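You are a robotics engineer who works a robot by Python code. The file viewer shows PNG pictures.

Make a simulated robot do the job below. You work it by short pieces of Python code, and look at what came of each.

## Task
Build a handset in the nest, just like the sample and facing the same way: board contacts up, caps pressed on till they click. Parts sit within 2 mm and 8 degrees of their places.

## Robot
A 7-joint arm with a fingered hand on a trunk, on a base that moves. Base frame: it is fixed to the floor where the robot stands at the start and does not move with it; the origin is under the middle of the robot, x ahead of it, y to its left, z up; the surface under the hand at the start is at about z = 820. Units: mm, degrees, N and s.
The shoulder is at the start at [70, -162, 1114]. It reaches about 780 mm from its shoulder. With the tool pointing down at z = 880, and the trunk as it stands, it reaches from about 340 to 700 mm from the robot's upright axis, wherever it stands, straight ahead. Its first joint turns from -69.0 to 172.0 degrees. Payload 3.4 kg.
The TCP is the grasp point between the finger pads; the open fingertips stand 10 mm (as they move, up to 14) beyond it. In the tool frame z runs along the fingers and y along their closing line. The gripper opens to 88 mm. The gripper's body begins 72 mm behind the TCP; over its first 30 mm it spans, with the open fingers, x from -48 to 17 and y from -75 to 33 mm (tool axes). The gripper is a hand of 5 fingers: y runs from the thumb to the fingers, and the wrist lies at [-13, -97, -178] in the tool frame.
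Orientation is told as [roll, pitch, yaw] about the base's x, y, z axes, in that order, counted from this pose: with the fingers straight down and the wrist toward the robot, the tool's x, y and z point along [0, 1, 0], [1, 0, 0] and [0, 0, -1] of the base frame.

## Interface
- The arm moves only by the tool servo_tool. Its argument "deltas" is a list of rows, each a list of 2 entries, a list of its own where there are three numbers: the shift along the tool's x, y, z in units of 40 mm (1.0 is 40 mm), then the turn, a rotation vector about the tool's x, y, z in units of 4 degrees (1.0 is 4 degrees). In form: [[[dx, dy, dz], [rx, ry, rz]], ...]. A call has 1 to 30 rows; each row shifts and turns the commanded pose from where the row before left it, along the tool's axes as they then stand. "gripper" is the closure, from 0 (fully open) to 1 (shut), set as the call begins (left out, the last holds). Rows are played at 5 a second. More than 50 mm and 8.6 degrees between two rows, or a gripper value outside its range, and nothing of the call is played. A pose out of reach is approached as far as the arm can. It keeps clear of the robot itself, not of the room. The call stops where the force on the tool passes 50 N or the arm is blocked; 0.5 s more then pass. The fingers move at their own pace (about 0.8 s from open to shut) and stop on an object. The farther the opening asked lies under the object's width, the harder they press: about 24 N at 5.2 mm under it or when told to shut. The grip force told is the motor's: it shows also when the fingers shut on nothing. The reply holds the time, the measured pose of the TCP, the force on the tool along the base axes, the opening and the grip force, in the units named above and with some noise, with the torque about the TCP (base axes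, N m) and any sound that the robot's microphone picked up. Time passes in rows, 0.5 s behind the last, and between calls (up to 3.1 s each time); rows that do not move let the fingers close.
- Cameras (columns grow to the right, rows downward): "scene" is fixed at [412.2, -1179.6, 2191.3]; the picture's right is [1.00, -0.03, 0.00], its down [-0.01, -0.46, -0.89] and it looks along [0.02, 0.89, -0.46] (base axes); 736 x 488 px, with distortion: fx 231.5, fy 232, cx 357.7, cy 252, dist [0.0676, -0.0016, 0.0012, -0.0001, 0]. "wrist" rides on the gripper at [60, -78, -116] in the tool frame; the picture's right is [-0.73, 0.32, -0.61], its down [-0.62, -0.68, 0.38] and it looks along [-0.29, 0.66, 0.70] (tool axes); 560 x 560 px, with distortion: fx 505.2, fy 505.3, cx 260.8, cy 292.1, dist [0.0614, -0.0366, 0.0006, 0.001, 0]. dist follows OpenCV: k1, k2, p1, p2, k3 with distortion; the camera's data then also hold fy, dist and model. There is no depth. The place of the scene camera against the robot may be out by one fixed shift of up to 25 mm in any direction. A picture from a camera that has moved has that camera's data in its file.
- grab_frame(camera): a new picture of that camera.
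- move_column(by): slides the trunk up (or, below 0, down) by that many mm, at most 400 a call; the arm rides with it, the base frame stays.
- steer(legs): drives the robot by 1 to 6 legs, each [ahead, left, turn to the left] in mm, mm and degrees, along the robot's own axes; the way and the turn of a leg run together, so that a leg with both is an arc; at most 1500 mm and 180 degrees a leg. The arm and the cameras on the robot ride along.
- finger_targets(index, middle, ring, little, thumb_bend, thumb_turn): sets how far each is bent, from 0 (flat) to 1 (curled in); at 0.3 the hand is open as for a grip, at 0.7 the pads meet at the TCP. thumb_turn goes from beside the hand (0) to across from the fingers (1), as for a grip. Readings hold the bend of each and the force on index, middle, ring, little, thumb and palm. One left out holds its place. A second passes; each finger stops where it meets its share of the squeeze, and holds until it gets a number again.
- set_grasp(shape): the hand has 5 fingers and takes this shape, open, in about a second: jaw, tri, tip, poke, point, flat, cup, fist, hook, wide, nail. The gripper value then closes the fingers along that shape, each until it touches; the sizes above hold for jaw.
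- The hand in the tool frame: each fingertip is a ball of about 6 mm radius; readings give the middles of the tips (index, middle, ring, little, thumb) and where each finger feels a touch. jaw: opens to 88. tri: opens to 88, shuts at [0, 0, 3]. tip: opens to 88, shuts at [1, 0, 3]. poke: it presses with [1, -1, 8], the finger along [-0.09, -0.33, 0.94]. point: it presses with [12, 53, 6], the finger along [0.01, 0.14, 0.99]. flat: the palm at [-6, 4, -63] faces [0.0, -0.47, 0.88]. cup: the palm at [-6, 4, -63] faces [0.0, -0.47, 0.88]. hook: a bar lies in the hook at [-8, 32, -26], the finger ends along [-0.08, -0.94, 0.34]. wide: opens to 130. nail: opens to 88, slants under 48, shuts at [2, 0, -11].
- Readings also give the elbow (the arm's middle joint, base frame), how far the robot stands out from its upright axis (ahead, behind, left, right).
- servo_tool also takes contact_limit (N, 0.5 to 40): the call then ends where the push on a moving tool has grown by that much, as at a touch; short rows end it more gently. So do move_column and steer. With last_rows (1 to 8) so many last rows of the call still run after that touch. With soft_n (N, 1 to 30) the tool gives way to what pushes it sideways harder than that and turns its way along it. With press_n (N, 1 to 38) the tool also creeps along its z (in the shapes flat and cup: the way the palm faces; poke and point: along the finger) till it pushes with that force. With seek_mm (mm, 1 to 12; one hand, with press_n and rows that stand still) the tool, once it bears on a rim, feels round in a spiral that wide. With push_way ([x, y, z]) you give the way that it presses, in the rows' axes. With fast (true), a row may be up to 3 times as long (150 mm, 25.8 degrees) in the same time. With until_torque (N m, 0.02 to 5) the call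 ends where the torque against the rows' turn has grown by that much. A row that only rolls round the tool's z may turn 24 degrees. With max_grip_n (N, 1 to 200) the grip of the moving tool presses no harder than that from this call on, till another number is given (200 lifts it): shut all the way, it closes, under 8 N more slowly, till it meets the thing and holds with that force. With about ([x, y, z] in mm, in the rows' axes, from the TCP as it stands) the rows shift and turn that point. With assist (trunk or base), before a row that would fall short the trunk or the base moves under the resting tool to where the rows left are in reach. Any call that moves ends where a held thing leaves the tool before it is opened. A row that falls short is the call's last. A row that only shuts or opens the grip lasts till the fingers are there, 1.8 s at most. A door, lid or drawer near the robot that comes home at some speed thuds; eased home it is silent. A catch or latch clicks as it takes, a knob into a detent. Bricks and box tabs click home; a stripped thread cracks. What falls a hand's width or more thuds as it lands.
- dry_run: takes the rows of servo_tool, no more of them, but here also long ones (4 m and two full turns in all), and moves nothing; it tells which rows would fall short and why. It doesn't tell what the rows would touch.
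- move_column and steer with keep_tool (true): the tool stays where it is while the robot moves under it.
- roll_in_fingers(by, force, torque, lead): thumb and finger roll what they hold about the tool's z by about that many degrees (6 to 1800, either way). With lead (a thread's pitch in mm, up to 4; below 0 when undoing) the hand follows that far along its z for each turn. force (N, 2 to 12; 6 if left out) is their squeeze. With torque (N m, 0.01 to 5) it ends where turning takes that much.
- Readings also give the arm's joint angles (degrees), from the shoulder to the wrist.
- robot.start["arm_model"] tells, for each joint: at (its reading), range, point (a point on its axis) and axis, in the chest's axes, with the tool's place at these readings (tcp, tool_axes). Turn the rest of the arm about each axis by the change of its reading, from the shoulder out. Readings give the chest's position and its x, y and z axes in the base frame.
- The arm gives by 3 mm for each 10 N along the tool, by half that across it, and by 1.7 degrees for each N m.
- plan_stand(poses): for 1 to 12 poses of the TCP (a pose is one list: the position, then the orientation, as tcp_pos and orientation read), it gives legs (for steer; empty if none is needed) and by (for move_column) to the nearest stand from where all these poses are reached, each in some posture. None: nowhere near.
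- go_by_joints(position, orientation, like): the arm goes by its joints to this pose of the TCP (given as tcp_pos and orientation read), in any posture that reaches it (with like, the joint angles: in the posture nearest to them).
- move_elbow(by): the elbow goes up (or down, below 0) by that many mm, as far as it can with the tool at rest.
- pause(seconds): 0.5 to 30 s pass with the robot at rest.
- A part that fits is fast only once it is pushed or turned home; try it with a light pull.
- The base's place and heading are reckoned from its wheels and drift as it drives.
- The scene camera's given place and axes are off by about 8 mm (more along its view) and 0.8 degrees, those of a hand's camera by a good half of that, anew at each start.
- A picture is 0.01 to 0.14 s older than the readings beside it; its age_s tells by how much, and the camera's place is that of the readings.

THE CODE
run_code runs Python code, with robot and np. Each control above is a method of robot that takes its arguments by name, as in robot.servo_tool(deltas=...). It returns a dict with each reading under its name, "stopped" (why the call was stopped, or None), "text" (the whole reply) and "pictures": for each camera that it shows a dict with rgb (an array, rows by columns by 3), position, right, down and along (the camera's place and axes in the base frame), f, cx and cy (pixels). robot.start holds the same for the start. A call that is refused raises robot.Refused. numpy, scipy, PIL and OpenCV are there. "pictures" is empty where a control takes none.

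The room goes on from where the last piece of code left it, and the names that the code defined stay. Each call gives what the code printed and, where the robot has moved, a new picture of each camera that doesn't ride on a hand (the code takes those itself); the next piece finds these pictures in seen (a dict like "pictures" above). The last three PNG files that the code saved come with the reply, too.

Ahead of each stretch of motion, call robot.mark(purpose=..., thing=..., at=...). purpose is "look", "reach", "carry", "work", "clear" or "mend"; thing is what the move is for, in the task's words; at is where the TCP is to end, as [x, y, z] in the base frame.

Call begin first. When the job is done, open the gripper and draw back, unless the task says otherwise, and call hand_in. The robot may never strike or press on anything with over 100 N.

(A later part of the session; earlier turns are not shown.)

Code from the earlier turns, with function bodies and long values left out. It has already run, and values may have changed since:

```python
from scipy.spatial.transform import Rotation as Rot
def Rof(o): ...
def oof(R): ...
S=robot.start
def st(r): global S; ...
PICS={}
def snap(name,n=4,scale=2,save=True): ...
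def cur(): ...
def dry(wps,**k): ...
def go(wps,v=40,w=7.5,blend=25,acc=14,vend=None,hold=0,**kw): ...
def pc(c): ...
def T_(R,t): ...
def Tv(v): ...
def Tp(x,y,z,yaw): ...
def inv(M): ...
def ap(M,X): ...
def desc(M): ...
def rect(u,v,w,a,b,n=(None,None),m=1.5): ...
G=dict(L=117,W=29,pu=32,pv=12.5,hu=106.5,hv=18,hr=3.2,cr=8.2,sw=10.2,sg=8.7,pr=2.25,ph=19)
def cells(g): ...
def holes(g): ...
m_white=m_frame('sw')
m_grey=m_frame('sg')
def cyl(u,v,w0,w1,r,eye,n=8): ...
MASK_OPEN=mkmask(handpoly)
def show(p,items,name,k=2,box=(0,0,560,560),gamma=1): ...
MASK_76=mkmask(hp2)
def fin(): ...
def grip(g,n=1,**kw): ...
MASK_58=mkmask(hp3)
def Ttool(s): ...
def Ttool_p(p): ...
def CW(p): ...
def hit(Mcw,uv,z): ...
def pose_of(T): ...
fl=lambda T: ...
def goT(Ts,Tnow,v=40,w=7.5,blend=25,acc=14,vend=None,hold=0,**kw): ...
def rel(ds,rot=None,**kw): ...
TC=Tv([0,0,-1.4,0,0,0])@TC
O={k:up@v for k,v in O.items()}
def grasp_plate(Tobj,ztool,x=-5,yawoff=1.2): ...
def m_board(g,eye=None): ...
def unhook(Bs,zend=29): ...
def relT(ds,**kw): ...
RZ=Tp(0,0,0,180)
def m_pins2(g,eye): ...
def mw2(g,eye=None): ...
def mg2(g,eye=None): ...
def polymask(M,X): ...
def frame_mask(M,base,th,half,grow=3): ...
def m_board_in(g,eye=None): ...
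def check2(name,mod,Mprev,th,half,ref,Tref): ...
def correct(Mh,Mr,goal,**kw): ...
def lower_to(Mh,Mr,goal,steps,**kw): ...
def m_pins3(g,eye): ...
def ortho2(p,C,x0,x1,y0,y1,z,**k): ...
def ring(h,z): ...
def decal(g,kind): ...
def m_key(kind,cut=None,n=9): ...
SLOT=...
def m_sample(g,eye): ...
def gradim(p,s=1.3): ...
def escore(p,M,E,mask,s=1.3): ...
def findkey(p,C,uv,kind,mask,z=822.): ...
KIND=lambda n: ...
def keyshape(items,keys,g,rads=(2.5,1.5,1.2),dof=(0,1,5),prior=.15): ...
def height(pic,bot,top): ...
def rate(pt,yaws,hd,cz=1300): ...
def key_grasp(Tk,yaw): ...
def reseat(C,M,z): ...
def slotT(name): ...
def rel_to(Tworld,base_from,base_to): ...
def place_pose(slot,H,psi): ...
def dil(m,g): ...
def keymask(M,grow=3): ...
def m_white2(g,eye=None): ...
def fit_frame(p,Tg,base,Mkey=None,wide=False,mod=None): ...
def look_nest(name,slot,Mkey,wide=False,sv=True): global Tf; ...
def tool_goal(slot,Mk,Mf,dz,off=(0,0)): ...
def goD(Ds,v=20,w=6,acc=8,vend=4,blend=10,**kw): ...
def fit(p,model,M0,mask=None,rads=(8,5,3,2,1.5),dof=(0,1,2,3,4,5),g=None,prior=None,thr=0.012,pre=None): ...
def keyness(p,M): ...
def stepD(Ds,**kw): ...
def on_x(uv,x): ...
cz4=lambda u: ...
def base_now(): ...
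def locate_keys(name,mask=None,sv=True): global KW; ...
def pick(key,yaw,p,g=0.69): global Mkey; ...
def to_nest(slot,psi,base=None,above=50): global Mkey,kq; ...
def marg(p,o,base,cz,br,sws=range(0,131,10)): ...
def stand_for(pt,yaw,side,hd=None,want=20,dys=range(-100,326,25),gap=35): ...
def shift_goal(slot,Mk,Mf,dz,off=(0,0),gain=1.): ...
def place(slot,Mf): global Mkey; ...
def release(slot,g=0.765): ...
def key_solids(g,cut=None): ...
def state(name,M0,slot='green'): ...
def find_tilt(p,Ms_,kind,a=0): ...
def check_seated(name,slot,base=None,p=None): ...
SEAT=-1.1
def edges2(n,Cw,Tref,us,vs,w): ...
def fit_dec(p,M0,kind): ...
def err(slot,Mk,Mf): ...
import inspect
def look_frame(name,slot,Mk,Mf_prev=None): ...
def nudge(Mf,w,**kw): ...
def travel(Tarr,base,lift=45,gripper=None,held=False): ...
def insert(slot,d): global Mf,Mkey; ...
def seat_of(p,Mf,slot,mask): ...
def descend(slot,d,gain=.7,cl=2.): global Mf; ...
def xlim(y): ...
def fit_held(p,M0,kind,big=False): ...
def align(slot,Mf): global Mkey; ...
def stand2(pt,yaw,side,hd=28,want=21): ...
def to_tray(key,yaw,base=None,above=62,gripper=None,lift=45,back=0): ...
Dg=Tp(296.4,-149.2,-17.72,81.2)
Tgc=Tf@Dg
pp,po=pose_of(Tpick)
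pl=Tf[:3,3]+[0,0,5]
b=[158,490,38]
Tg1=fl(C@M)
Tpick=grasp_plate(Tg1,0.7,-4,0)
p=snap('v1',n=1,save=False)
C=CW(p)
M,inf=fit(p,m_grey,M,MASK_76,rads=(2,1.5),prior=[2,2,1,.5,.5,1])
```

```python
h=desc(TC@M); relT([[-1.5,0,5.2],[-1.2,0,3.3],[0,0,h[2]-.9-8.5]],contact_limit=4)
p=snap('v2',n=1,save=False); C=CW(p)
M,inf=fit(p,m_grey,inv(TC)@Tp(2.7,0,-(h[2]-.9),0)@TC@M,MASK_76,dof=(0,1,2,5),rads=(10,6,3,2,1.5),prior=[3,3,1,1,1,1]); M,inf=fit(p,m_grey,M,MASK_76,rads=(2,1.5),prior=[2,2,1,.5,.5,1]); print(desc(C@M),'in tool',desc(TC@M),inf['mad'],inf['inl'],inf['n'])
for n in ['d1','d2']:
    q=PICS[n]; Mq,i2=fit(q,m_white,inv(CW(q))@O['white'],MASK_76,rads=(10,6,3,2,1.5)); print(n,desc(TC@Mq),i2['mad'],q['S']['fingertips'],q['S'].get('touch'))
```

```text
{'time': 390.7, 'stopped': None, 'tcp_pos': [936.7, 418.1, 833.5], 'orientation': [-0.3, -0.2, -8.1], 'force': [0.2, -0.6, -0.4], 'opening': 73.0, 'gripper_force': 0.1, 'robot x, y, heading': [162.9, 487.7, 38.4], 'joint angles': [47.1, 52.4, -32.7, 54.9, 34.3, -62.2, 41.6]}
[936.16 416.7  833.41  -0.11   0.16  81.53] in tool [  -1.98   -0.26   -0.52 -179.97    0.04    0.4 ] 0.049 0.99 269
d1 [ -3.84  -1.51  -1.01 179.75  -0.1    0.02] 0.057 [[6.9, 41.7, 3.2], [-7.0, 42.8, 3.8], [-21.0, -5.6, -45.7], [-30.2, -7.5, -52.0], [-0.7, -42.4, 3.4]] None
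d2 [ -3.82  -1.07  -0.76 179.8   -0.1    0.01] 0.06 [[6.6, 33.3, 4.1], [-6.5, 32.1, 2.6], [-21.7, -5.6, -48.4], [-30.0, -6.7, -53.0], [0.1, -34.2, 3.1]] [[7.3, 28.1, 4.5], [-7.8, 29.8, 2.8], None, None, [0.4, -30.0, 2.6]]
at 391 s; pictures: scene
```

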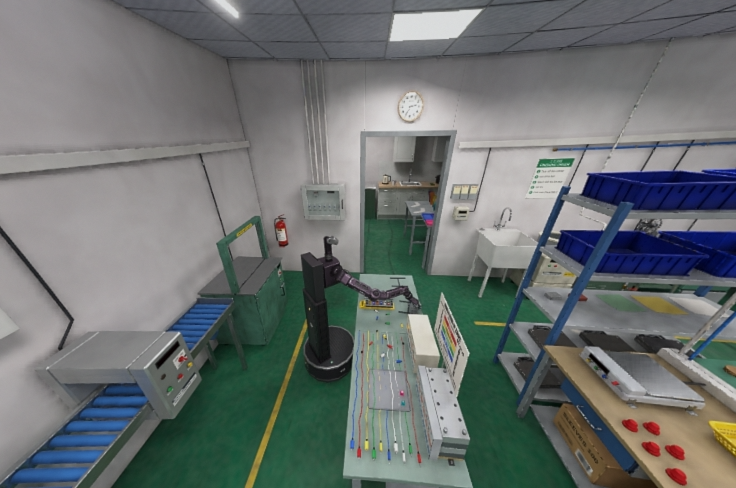

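```python
relT([[0,0,-1.4]])
p=snap('v2',n=1,save=False); C=CW(p)
M,inf=fit(p,m_grey,inv(TC)@Tp(0,0,1.4,0)@TC@M,MASK_76,dof=(0,1,2,5),rads=(10,6,3,2,1.5),prior=[3,3,1,1,1,1]); M,inf=fit(p,m_grey,M,MASK_76,rads=(2,1.5),prior=[2,2,1,.5,.5,1]); print(desc(C@M),'in tool',desc(TC@M),inf['mad'],inf['inl'],inf['n'])
```

```text
{'time': 391.3, 'stopped': None, 'tcp_pos': [936.2, 419.1, 835.5], 'orientation': [-0.3, -0.1, -8.1], 'force': [-0.8, 1.3, 0.7], 'opening': 73.0, 'gripper_force': 0.1, 'robot x, y, heading': [162.9, 487.7, 38.4], 'joint angles': [46.9, 52.7, -32.6, 55.6, 34.4, -62.5, 41.9]}
[936.34 417.12 834.12  -0.03   0.2   81.51] in tool [  -1.59    0.82    0.8  -179.98    0.04    0.42] 0.046 0.99 271
at 391 s; pictures: scene
```

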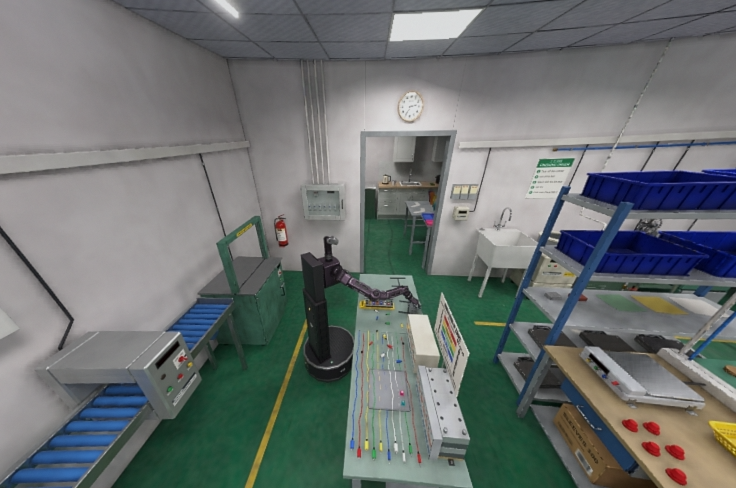

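```python
grip(1.0,max_grip_n=7); print(S.get('touch'))
p=snap('v3',n=1,save=False); C=CW(p)
Mh,inf=fit(p,m_grey,M,MASK_58,rads=(8,5,3,2,1.5)); print(desc(C@Mh),'in tool',desc(TC@Mh),inf['mad'],inf['inl'],inf['n'])
show(p,[(Mh,m_grey)],'v3')
```

```text
{'time': 392.8, 'stopped': None, 'tcp_pos': [936.2, 419.0, 835.5], 'orientation': [-0.3, -0.1, -8.1], 'force': [0.3, -0.2, -0.3], 'opening': 54.7, 'gripper_force': 7.1, 'robot x, y, heading': [162.9, 487.7, 38.4], 'joint angles': [46.9, 52.7, -32.6, 55.6, 34.4, -62.6, 41.9]}
tips [[7.1, 32.6, 2.9], [-6.9, 33.1, 2.6], [-20.2, -6.4, -49.7], [-30.4, -7.0, -54.2], [0.3, -33.5, 3.1]] ff [3.9, 3.2, 0.1, 0.1, 6.7, 0.1] tq [-0.02, 0.01, 0.04]
[[7.1, 28.5, 3.1], [-7.7, 28.1, 3.1], None, None, [0.5, -29.4, 3.2]]
[934.27 417.19 834.04  -0.05   0.21  81.78] in tool [ -1.7   -1.29   0.88 180.     0.04   0.14] 0.051 0.99 258
at 393 s; pictures: scene, v3.png
```

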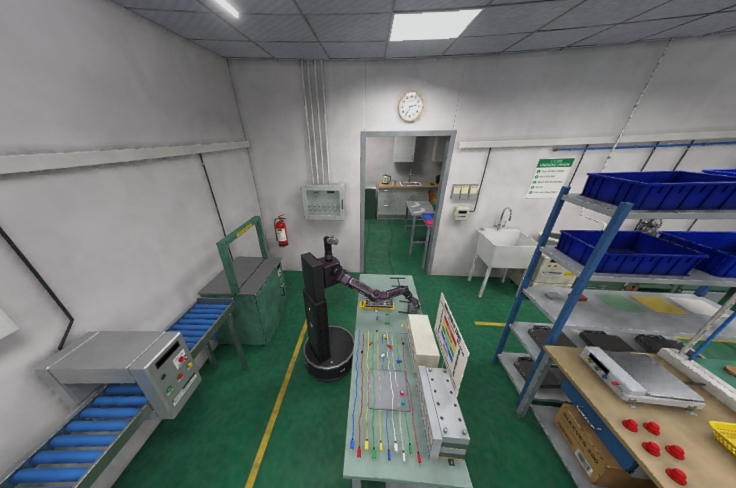

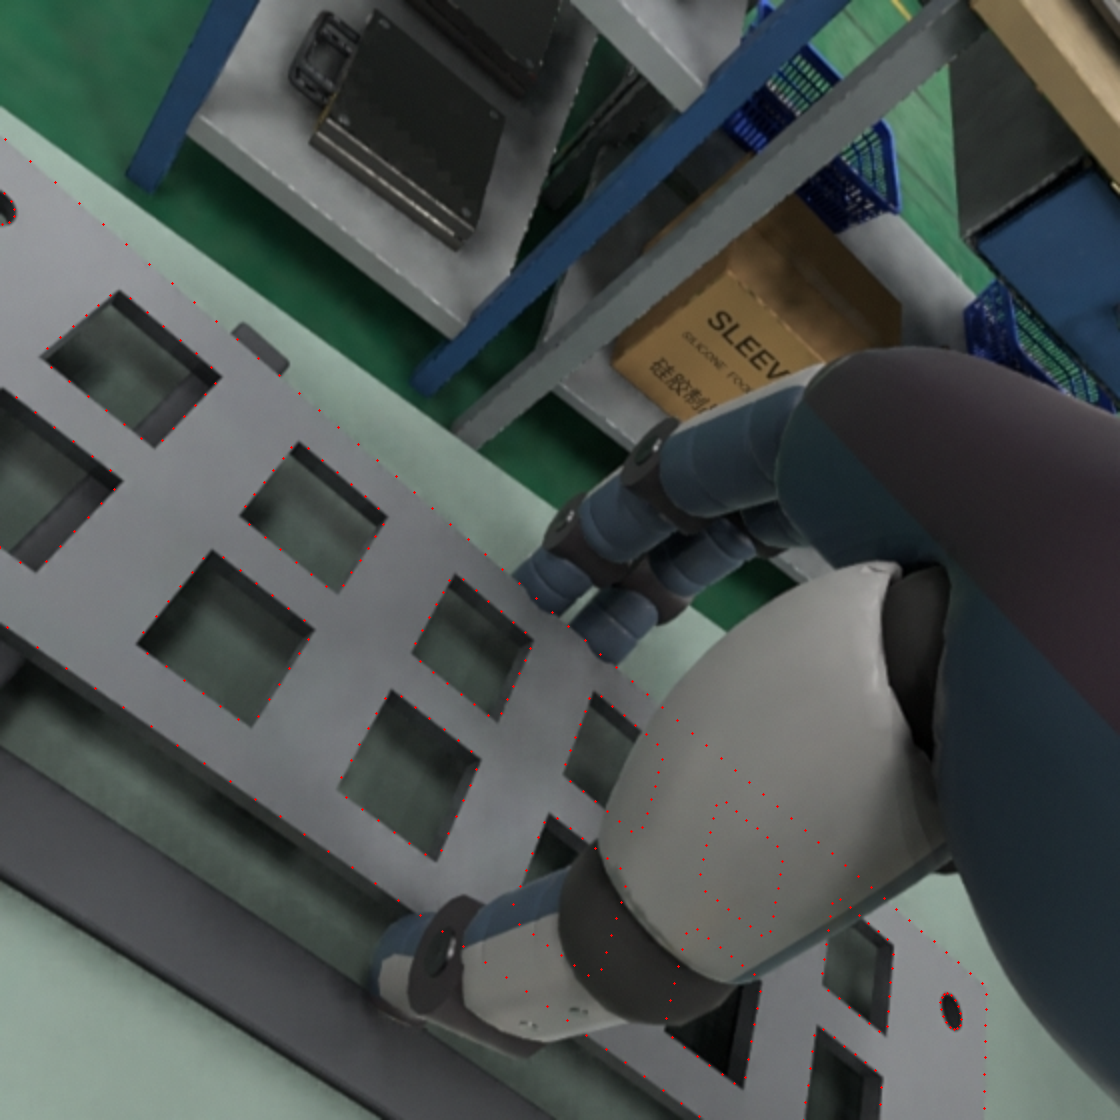

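```python
Tf=fl(Tg1@inv(Dg)); Tf[2,3]=852.1; print(desc(Tf))
H=TC@Mh; Tseat=Tf@Tp(0,0,4,0)@RZ@inv(H); print(pose_of(Tseat))
ps,os_=pose_of(Tseat); p0,R0=cur(); o0=oof(R0)
wps=[(p0+[0,0,62],o0),(ps+[0,0,47],os_),(ps+[0,0,28],os_)]
print(dry(wps,v=32,w=6.5,acc=8,vend=4,blend=22))
robot.mark(purpose='carry',thing='grey cover',at=ps.tolist())
go(wps,v=32,w=6.5,acc=8,vend=4,blend=22); fin(); print(S['elbow'])
p=snap('v4',n=1,save=False); C=CW(p)
Mh,inf=fit(p,m_grey,Mh,MASK_58,rads=(8,5,3,2,1.5)); print(desc(C@Mh),'in tool',desc(TC@Mh),inf['mad'],inf['inl'],inf['n'])
show(p,[(Mh,m_grey),(inv(C)@Tf,m_white2)],'v4')
```

```text
[637.76 562.99 852.1    0.     0.     0.43]
(array([636.04188769, 564.26333046, 856.97553538]), array([-0.03516889,  0.0022808 , 90.57079252]))
(22, 'every row is in reach\nfingertips at the last pose, as now bent (base frame): [[611.0, 553.0, 884.0], [625.0, 553.0, 884.0], [639.0, 514.0, 936.0], [648.0, 513.0, 941.0], [619.0, 487.0, 883.0]]')
{'time': 398.2, 'stopped': None, 'tcp_pos': [617.9, 521.3, 884.9], 'orientation': [0.2, -0.7, 90.4], 'force': [-0.5, 0.2, -0.6], 'opening': 54.2, 'gripper_force': 6.9, 'robot x, y, heading': [162.9, 487.7, 38.4], 'joint angles': [14.7, 85.9, -29.2, 124.1, 91.6, -44.5, -21.6]}
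tips [[7.5, 31.9, 3.3], [-6.9, 33.1, 2.6], [-20.9, -5.8, -54.2], [-29.9, -6.5, -58.9], [0.3, -33.5, 3.1]] ff [3.5, 3.1, 0.1, 0.0, 6.7, 0.0] tq [0.01, -0.02, 0.02]
[536.4, 184.6, 1114.5]
[619.43 519.63 884.2   -0.8    0.59 176.29] in tool [ -1.48  -1.52   1.07 179.82  -0.64   0.1 ] 0.057 0.98 246
at 398 s; pictures: scene, v4.png
```

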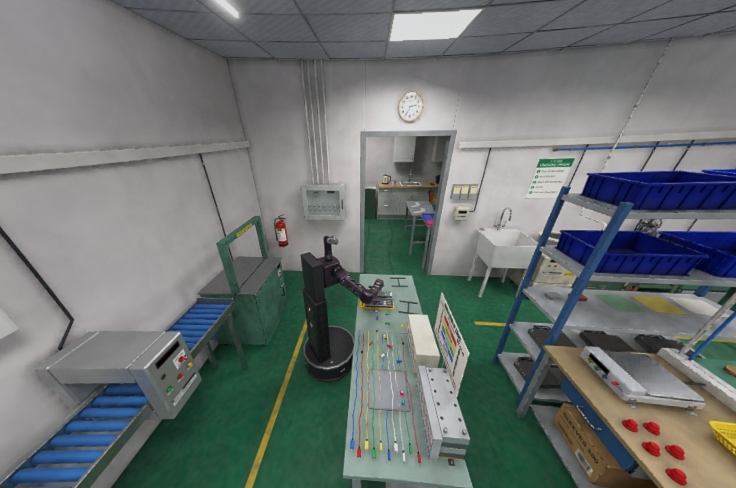

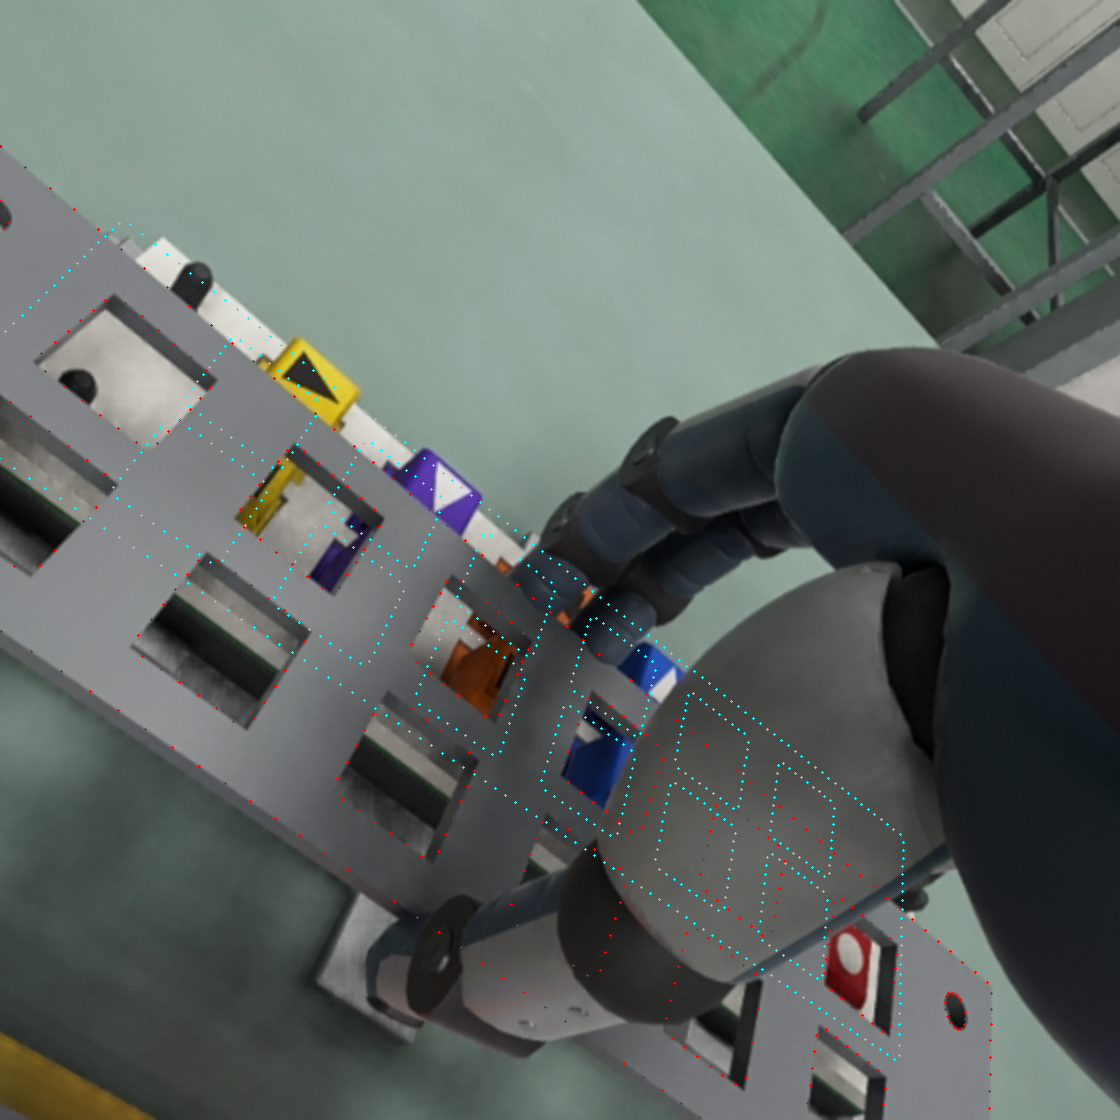

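```python
import types,dis,builtins
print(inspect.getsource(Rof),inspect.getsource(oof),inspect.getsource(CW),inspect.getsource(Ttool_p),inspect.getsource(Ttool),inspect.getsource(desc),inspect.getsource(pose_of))
R0=np.array([[0,1,0],[1,0,0],[0,0,-1.]])
used={}
def names(co):
    s={i.argval for i in dis.get_instructions(co) if i.opname=='LOAD_GLOBAL'}
    for c in co.co_consts:
        if isinstance(c,types.CodeType): s|=names(c)
    return s
for k,f in list(globals().items()):
    if isinstance(f,types.FunctionType) and f.__globals__ is globals():
        for n in names(f.__code__):
            if n in globals() and not isinstance(globals()[n],(types.FunctionType,types.ModuleType,type)): used.setdefault(n,[]).append(k)
print({n:v[:3] for n,v in used.items()})
C=CW(p); print(desc(C@Mh),pose_of(Ttool_p(p)),S['tcp_pos'],S['orientation'])
```

```text
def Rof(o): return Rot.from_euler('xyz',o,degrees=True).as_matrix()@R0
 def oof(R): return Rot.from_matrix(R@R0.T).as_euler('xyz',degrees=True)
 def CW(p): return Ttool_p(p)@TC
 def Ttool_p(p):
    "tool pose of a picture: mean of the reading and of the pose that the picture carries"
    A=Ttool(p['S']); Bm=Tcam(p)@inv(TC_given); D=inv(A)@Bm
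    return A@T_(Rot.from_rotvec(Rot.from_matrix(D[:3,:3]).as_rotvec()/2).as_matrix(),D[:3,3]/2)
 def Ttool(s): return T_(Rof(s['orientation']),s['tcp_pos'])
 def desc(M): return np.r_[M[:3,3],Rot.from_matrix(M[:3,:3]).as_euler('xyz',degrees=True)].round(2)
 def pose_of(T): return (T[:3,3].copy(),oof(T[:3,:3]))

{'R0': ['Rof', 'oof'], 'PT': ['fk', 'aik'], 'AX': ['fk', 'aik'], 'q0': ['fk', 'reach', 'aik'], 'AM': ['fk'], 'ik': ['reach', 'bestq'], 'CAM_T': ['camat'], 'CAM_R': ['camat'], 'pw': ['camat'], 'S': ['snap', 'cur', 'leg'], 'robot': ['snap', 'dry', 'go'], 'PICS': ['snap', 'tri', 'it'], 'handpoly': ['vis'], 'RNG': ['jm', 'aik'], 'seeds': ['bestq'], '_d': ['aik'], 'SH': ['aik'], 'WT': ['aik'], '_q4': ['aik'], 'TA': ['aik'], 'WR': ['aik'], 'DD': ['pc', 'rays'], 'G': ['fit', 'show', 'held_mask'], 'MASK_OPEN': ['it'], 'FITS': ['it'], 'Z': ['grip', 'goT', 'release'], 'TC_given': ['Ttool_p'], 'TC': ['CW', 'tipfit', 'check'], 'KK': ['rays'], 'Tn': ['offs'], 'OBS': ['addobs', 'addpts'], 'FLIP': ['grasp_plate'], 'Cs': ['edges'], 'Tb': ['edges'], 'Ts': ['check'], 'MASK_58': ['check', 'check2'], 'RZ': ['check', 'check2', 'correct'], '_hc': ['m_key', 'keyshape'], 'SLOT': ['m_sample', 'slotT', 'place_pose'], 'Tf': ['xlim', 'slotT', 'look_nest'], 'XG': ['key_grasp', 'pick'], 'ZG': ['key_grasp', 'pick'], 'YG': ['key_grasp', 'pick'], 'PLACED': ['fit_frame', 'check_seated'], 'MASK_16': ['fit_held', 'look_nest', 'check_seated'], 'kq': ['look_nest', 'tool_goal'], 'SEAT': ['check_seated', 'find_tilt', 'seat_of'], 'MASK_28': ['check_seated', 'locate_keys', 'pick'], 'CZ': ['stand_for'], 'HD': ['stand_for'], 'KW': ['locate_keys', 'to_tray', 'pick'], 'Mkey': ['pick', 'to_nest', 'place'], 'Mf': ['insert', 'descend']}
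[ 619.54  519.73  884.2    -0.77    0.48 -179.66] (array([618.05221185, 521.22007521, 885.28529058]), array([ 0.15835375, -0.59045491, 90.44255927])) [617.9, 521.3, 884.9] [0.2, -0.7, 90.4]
at 398 s; pictures: none, as the robot has not moved
```

```python
def ref_edges(M,hm,keys=True):
    "edges of the frame, key marks and pins that can be seen from camera pose M (frame in camera)"
    eye=inv(M)[:3,3]; km=np.zeros((560,560),bool); pm=km.copy()
    for s in SLOT: u,v,a=SLOT[s]; km|=dil(polymask(M@Tp(u,v,-6+SEAT,0),key_solids(G)[1]),4)
    for u,v in holes(G): pm|=dil(polymask(M@Tp(u,v,0,0),np.vstack([ring(3,0),ring(2.5,11.5)])),3)
    def keep(E,m):
        uv=pc(ap(M,E[:,:3])); ij=np.clip(uv.round().astype(int),0,559); return E[(uv>3).all(1)&(uv<556).all(1)&~m[ij[:,1],ij[:,0]]]
    Es=[keep(rect(0,0,0,G['L'],G['wW'],(90,24)),hm|km|pm)]
    Es.append(keep(np.vstack([cyl(u,v,1.5,8,G['pr'],eye,5) for u,v in holes(G)]),hm|km))
    if keys:
        for s in SLOT:
            u,v,a=SLOT[s]; T=Tp(u,v,-6+SEAT,a or 0); E=decal(G,'o' if a is None else '^'); Es.append(keep(np.c_[ap(T,E[:,:3]),E[:,3:]@T[:3,:3].T],hm))
    return np.vstack(Es)
def look_cover(name,Mprev,Tref,p=None,rads=(6,4,2.5,1.5),sv=True):
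    p=p or snap(name,n=1,save=False); C=CW(p)
    Mh,i1=fit(p,m_grey,Mprev,MASK_58,rads=(5,3,2,1.5)); hm=frame_mask(Mh,MASK_58,4,9,grow=2)
    Mr=inv(C)@Tref
    for k in range(2):
        E=ref_edges(Mr,hm); Mr,i2=fit(p,lambda g,e:E,Mr,hm,dof=(0,1,2,5),rads=rads if k==0 else (2.5,1.5),prior=[2,2,.7,.1,.1,.2])
    D=inv(Mr)@Mh@RZ; print('cover in tool',desc(TC@Mh),i1['mad'],i1['inl'],'| frame',desc(C@Mr),i2['mad'],i2['inl'],i2['n']); print('   cover in frame',desc(D),'by readings',desc(inv(Tref)@C@Mh@RZ))
    if sv: show(p,[(Mh,m_grey),(Mr,i2['E'])],name)
    return Mh,Mr,D
Mh,Mr,D=look_cover('v4',Mh,Tf,p=p)
```

```text
cover in tool [ -1.48  -1.52   1.07 179.82  -0.64   0.1 ] 0.057 0.98 | frame [639.24 560.64 851.91  -0.     0.     0.76] 0.386 0.63 129
   cover in frame [-20.24 -40.65  32.29   0.77  -0.48  -0.42] by readings [-18.55 -43.13  32.1    0.77  -0.48  -0.09]
at 398 s; pictures: v4.png
```

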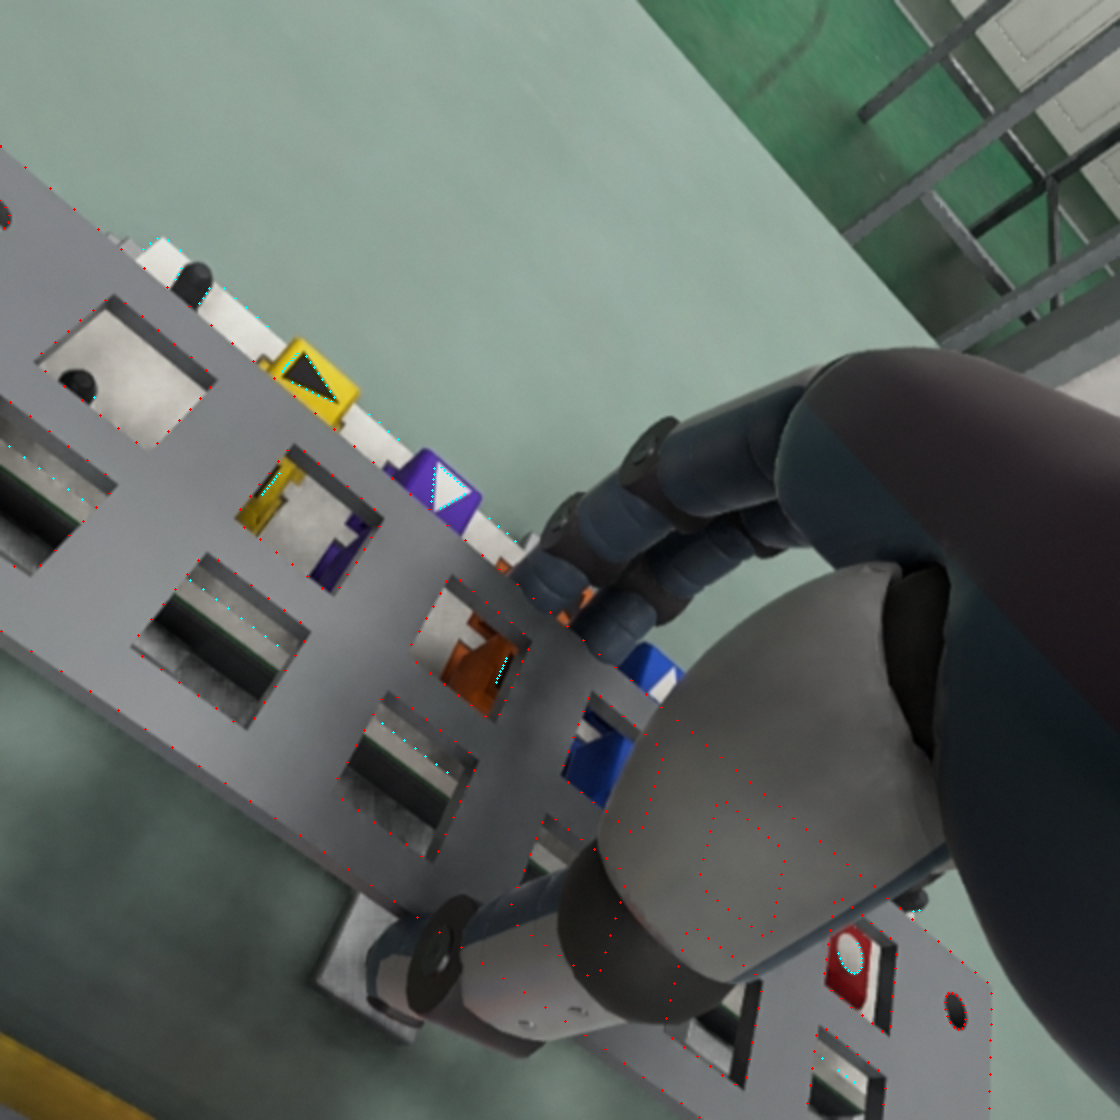

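```python
robot.mark(purpose='carry',thing='grey cover',at=[637.5,562,857])
def cover_goal(Mh,Mr,z,off=(0,0,0)):
    Tnow=inv(Mr)@inv(TC); return inv(Tnow)@Tp(off[0],off[1],z,off[2])@RZ@inv(TC@Mh)
goD([cover_goal(Mh,Mr,30),cover_goal(Mh,Mr,21.5)],v=16,acc=6,vend=3,blend=8); fin()
Tf=fl(CW(p)@Mr)
Mh,Mr,D=look_cover('v5',Mh,Tf)
```

```text
{'time': 399.9, 'stopped': None, 'tcp_pos': [640.2, 562.5, 875.2], 'orientation': [0.3, -0.2, 90.5], 'force': [0.3, -1.0, -1.4], 'opening': 54.2, 'gripper_force': 6.9, 'robot x, y, heading': [162.9, 487.7, 38.4], 'joint angles': [24.6, 70.6, -30.7, 116.8, 83.9, -58.4, -19.4]}
tips [[7.5, 31.9, 3.3], [-6.9, 33.1, 2.6], [-20.9, -5.8, -54.2], [-29.9, -6.5, -58.9], [0.3, -33.5, 3.1]] ff [3.7, 3.1, 0.0, 0.0, 6.7, 0.0] tq [-0.01, 0.01, 0.02]
cover in tool [ -1.49  -1.53   1.09 179.82  -0.59   0.09] 0.054 0.98 | frame [638.39 560.33 852.63  -0.     0.     0.61] 0.484 0.72 118
   cover in frame [ 2.68  0.11 21.38  0.36 -0.32 -0.23] by readings [ 1.82 -0.19 22.1   0.36 -0.32 -0.38]
at 400 s; pictures: scene, v5.png
```

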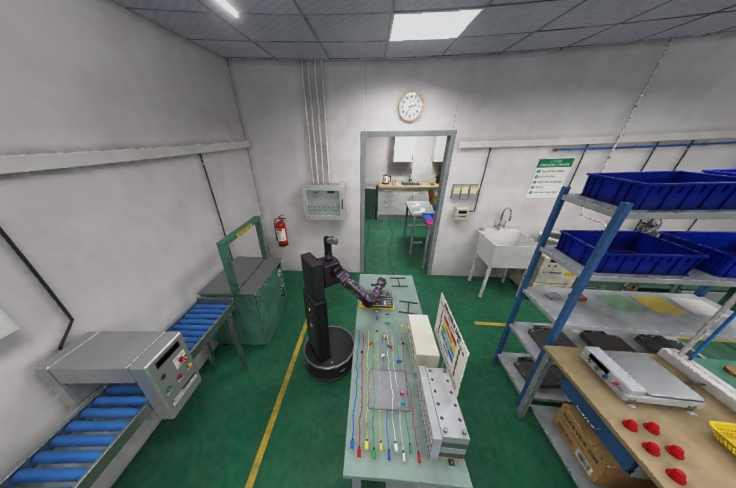

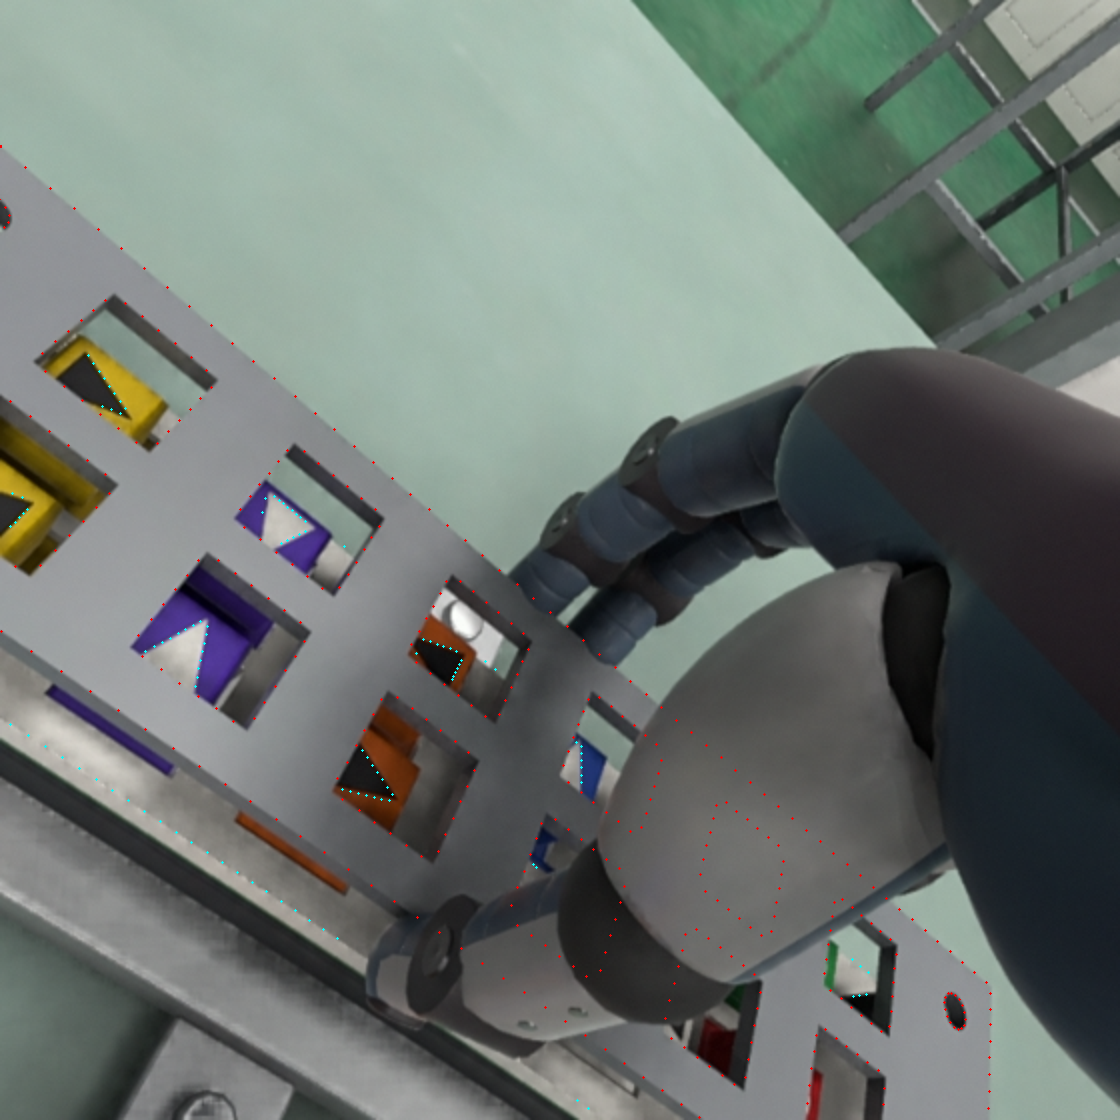

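```python
g1=cover_goal(Mh,Mr,19.8,(.5,0,0)); g2=cover_goal(Mh,Mr,18.6,(.5,0,0))
stepD([g1,g2],contact_limit=3); fin()
Mh,Mr,D=look_cover('v6',Mh,Tf)
```

```text
{'time': 400.7, 'stopped': None, 'tcp_pos': [637.5, 562.7, 872.8], 'orientation': [0.8, 0.3, 90.9], 'force': [0.4, -0.2, -0.5], 'opening': 54.2, 'gripper_force': 7.2, 'robot x, y, heading': [162.9, 487.7, 38.4], 'joint angles': [24.8, 70.1, -31.1, 116.7, 83.9, -59.1, -19.7]}
tips [[7.5, 31.9, 3.3], [-6.9, 33.1, 2.6], [-20.9, -5.8, -54.2], [-29.9, -6.5, -58.9], [0.3, -33.5, 3.1]] ff [3.6, 3.2, 0.0, 0.1, 6.7, 0.0] tq [-0.02, 0.01, -0.01]
cover in tool [ -1.49  -1.52   1.11 179.82  -0.49   0.09] 0.05 0.98 | frame [638.44 560.96 852.83   0.     0.     0.57] 0.385 0.82 174
   cover in frame [-0.03  0.28 18.56 -0.14  0.29  0.23] by readings [-0.83  0.61 19.48 -0.14  0.29  0.04]
at 401 s; pictures: scene, v6.png
```

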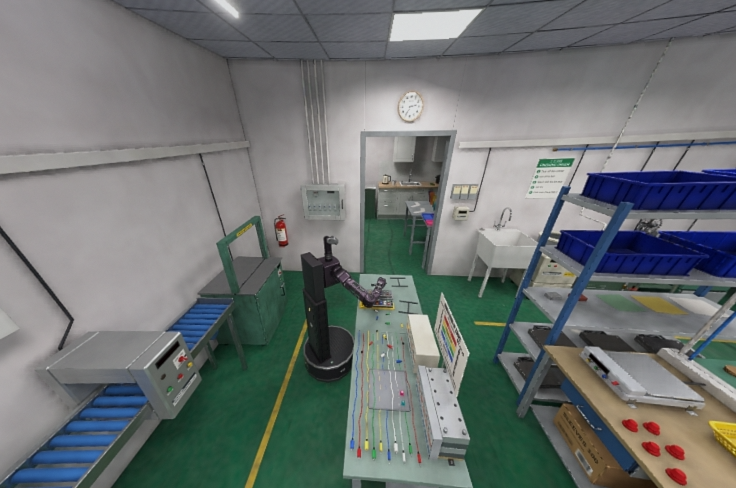

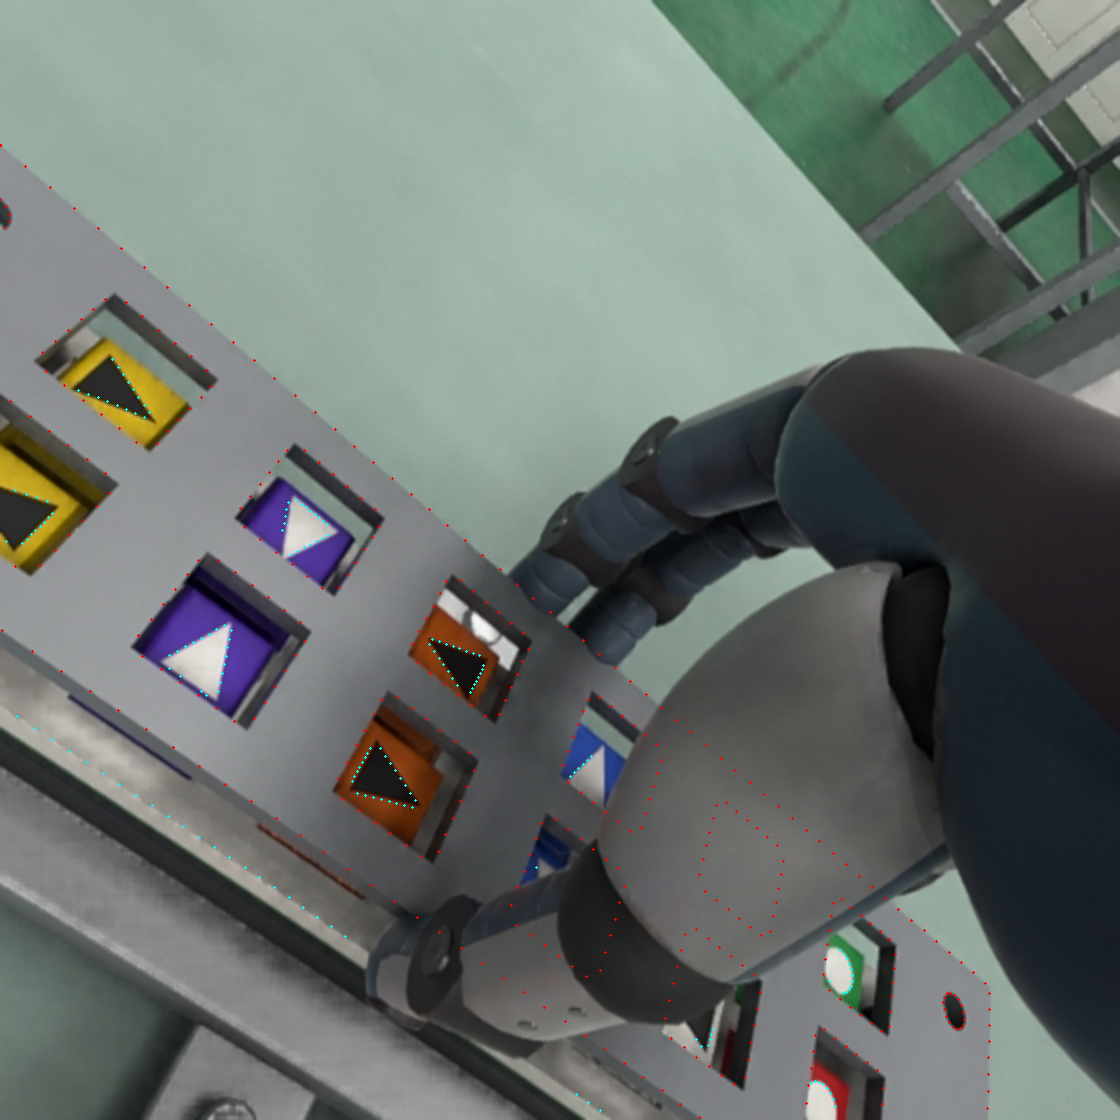

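```python
off=(0,.1,.08)
Ds=[]
for z in (17.4,16.2,15,13.8,12.4,10.8,9,7.2,5.6,4.4):
    Dz=cover_goal(Mh,Mr,z,off); Ds.append(T_(Rot.from_rotvec(Rot.from_matrix(Dz[:3,:3]).as_rotvec()*.5).as_matrix(),Dz[:3,3]))
stepD(Ds,contact_limit=3); fin()
Mh,Mr,D=look_cover('v7',Mh,Tf)
```

```text
{'time': 403.2, 'stopped': "stopped in row 10: the force on the tool changed by as much as was asked; the commanded pose now lies on the row's line, as far along as the tool got", 'tcp_pos': [635.5, 562.0, 862.6], 'orientation': [0.8, 0.3, 90.9], 'force': [1.4, 2.0, 0.2], 'opening': 54.5, 'gripper_force': 7.0, 'robot x, y, heading': [162.9, 487.7, 38.4], 'joint angles': [23.3, 70.0, -31.5, 116.2, 83.2, -57.5, -20.4]}
tips [[7.6, 32.5, 3.0], [-6.9, 33.1, 2.6], [-20.9, -5.8, -54.2], [-29.9, -6.5, -58.9], [0.3, -33.5, 3.1]] ff [4.4, 3.8, 0.1, 0.0, 6.5, 0.0] tq [0.0, 0.01, -0.03]
cover in tool [ -2.1   -1.39   0.53 178.52   0.91   0.05] 0.299 0.77 | frame [638.7  559.28 855.82   0.     0.     1.84] 0.4 0.69 52
   cover in frame [-1.02  1.51  6.29  1.15  1.71 -0.99] by readings [-1.61  0.14 10.21  1.15  1.71  0.1 ]
at 403 s; pictures: scene, v7.png
```

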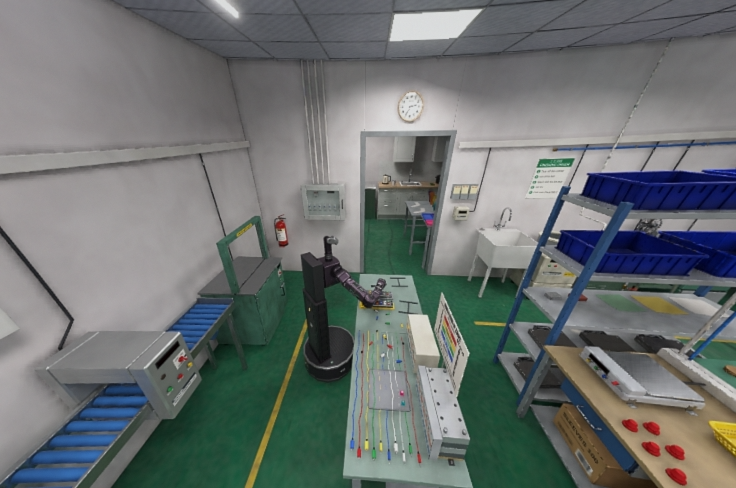

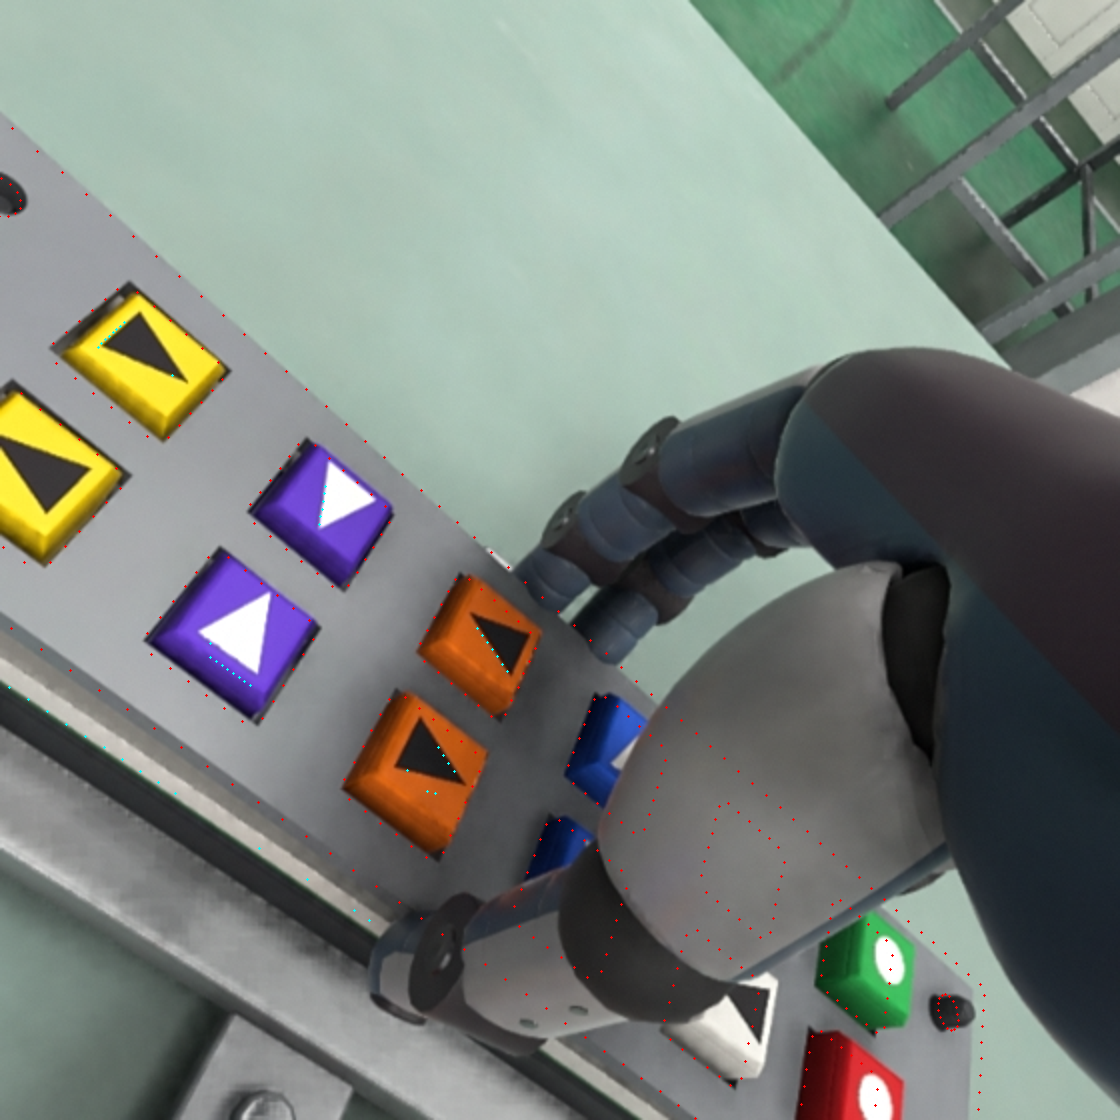

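```python
p=PICS['v7']; C=CW(p); Mh6=inv(TC)@Tv([-1.49,-1.52,1.11,0,0,0])@T_(Rot.from_euler('xyz',[179.82,-0.49,0.09],degrees=True).as_matrix(),[0,0,0])
def fit_cover(p,Mh0):
    best=None; Eg=m_grey(G)
    for ry in np.arange(-5,5.1,.5):
        for dx in (-1.5,-.75,0,.75,1.5):
            M0=inv(TC)@Tv([dx,0,3,0,ry,0])@Tp(0,0,-3,0)@TC@Mh0; s=escore(p,M0,Eg,MASK_58,1.3)
            if best is None or s>best[0]: best=(s,M0,ry,dx)
    # only edges that the keys do not hide
    def mod(g,eye):
        out=[rect(0,0,0,g['L'],g['W'],(60,18))]
        for u,v in cells(g):
            E=rect(u,v,0,9,9,(6,6),2); c=E[:,:2]-[u,v]; nrm=np.where(np.abs(c)>8.9,np.sign(c),0); out.append(E[(nrm*(eye[:2]-E[:,:2])).sum(1)>0])
        return np.vstack(out)
    M,inf=fit(p,mod,best[1],MASK_58,rads=(4,2.5,1.5),prior=[2,1,1,.7,2,.7]); print(best[2:],desc(TC@M),inf['mad'],inf['inl'],inf['n']); return M,inf
Mh,inf=fit_cover(p,Mh6)
E=ref_edges(inv(C)@Tf,MASK_58|(frame_mask(Mh,MASK_58,4,9,grow=2)&False)); 
Ek=np.vstack([np.c_[ap(T,e[:,:3]),e[:,3:]@T[:3,:3].T] for s,(u,v,a) in SLOT.items() for T,e in [(Tp(u,v,-6+SEAT,a or 0),decal(G,'o' if a is None else '^'))]])
Mr,i2=fit(p,lambda g,e:Ek,inv(C)@Tf,MASK_58,dof=(0,1,2,5),rads=(8,5,3,2),prior=[2,2,1.5,.1,.1,.2]); print(desc(C@Mr),i2['mad'],i2['inl'],i2['n'])
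print('cover in frame',desc(inv(Mr)@Mh@RZ))
show(p,[(Mh,inf['E']),(Mr,i2['E'])],'v7')
```

```text
(np.float64(2.5), -0.75) [ -2.11  -0.99   1.08 179.65   1.61   0.2 ] 0.035 1.0 150
[637.66 561.47 853.41  -0.     0.     0.66] 0.25 0.8 192
cover in frame [-0.04 -0.32  8.15  0.03  2.41  0.05]
at 403 s; pictures: v7.png
```

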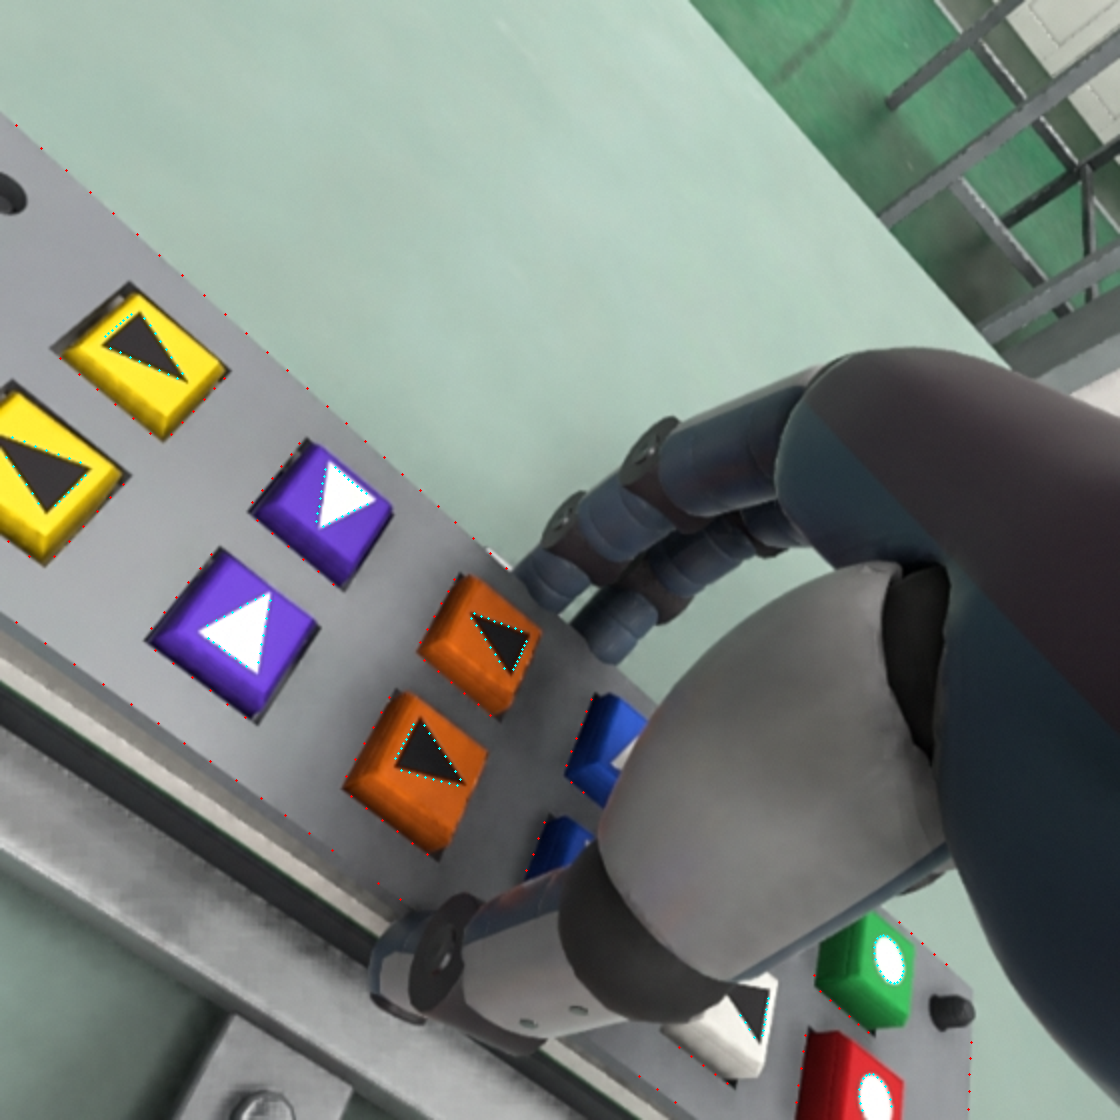

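```python
rel([[.5,.5,-.6],[.1,0,-1.1],[0,0,-1.1],[0,0,-1.0]],contact_limit=5); fin()
p=snap('v8',n=1,save=False); C=CW(p); Mh,inf=fit_cover(p,Mh6)
Mr,i2=fit(p,lambda g,e:Ek,inv(C)@Tf,MASK_58,dof=(0,1,2,5),rads=(8,5,3,2),prior=[2,2,1.5,.1,.1,.2]); print(desc(C@Mr),i2['mad'],i2['inl'],i2['n'])
print('cover in frame',desc(inv(Mr)@Mh@RZ))
show(p,[(Mh,inf['E']),(Mr,i2['E'])],'v8')
```

```text
{'time': 404.3, 'stopped': None, 'tcp_pos': [636.4, 561.6, 858.9], 'orientation': [0.8, 0.3, 90.9], 'force': [0.6, 1.8, 0.1], 'opening': 55.2, 'gripper_force': 7.0, 'robot x, y, heading': [162.9, 487.7, 38.4], 'joint angles': [23.2, 69.6, -31.7, 115.9, 82.9, -57.3, -20.6]}
tips [[7.6, 32.5, 3.0], [-6.9, 33.1, 2.6], [-20.6, -4.6, -54.6], [-30.7, -5.4, -60.0], [0.3, -33.5, 3.1]] ff [4.0, 3.4, 0.1, 0.0, 6.3, 0.0] tq [0.02, 0.0, 0.0]
(np.float64(1.0), 0) [ -1.74  -1.28   1.14 179.62   0.17   0.42] 0.052 1.0 145
[638.27 560.78 852.73   0.    -0.     0.64] 0.231 0.77 193
cover in frame [-0.2   0.01  5.2   0.04  0.93 -0.14]
at 404 s; pictures: scene, v8.png
```

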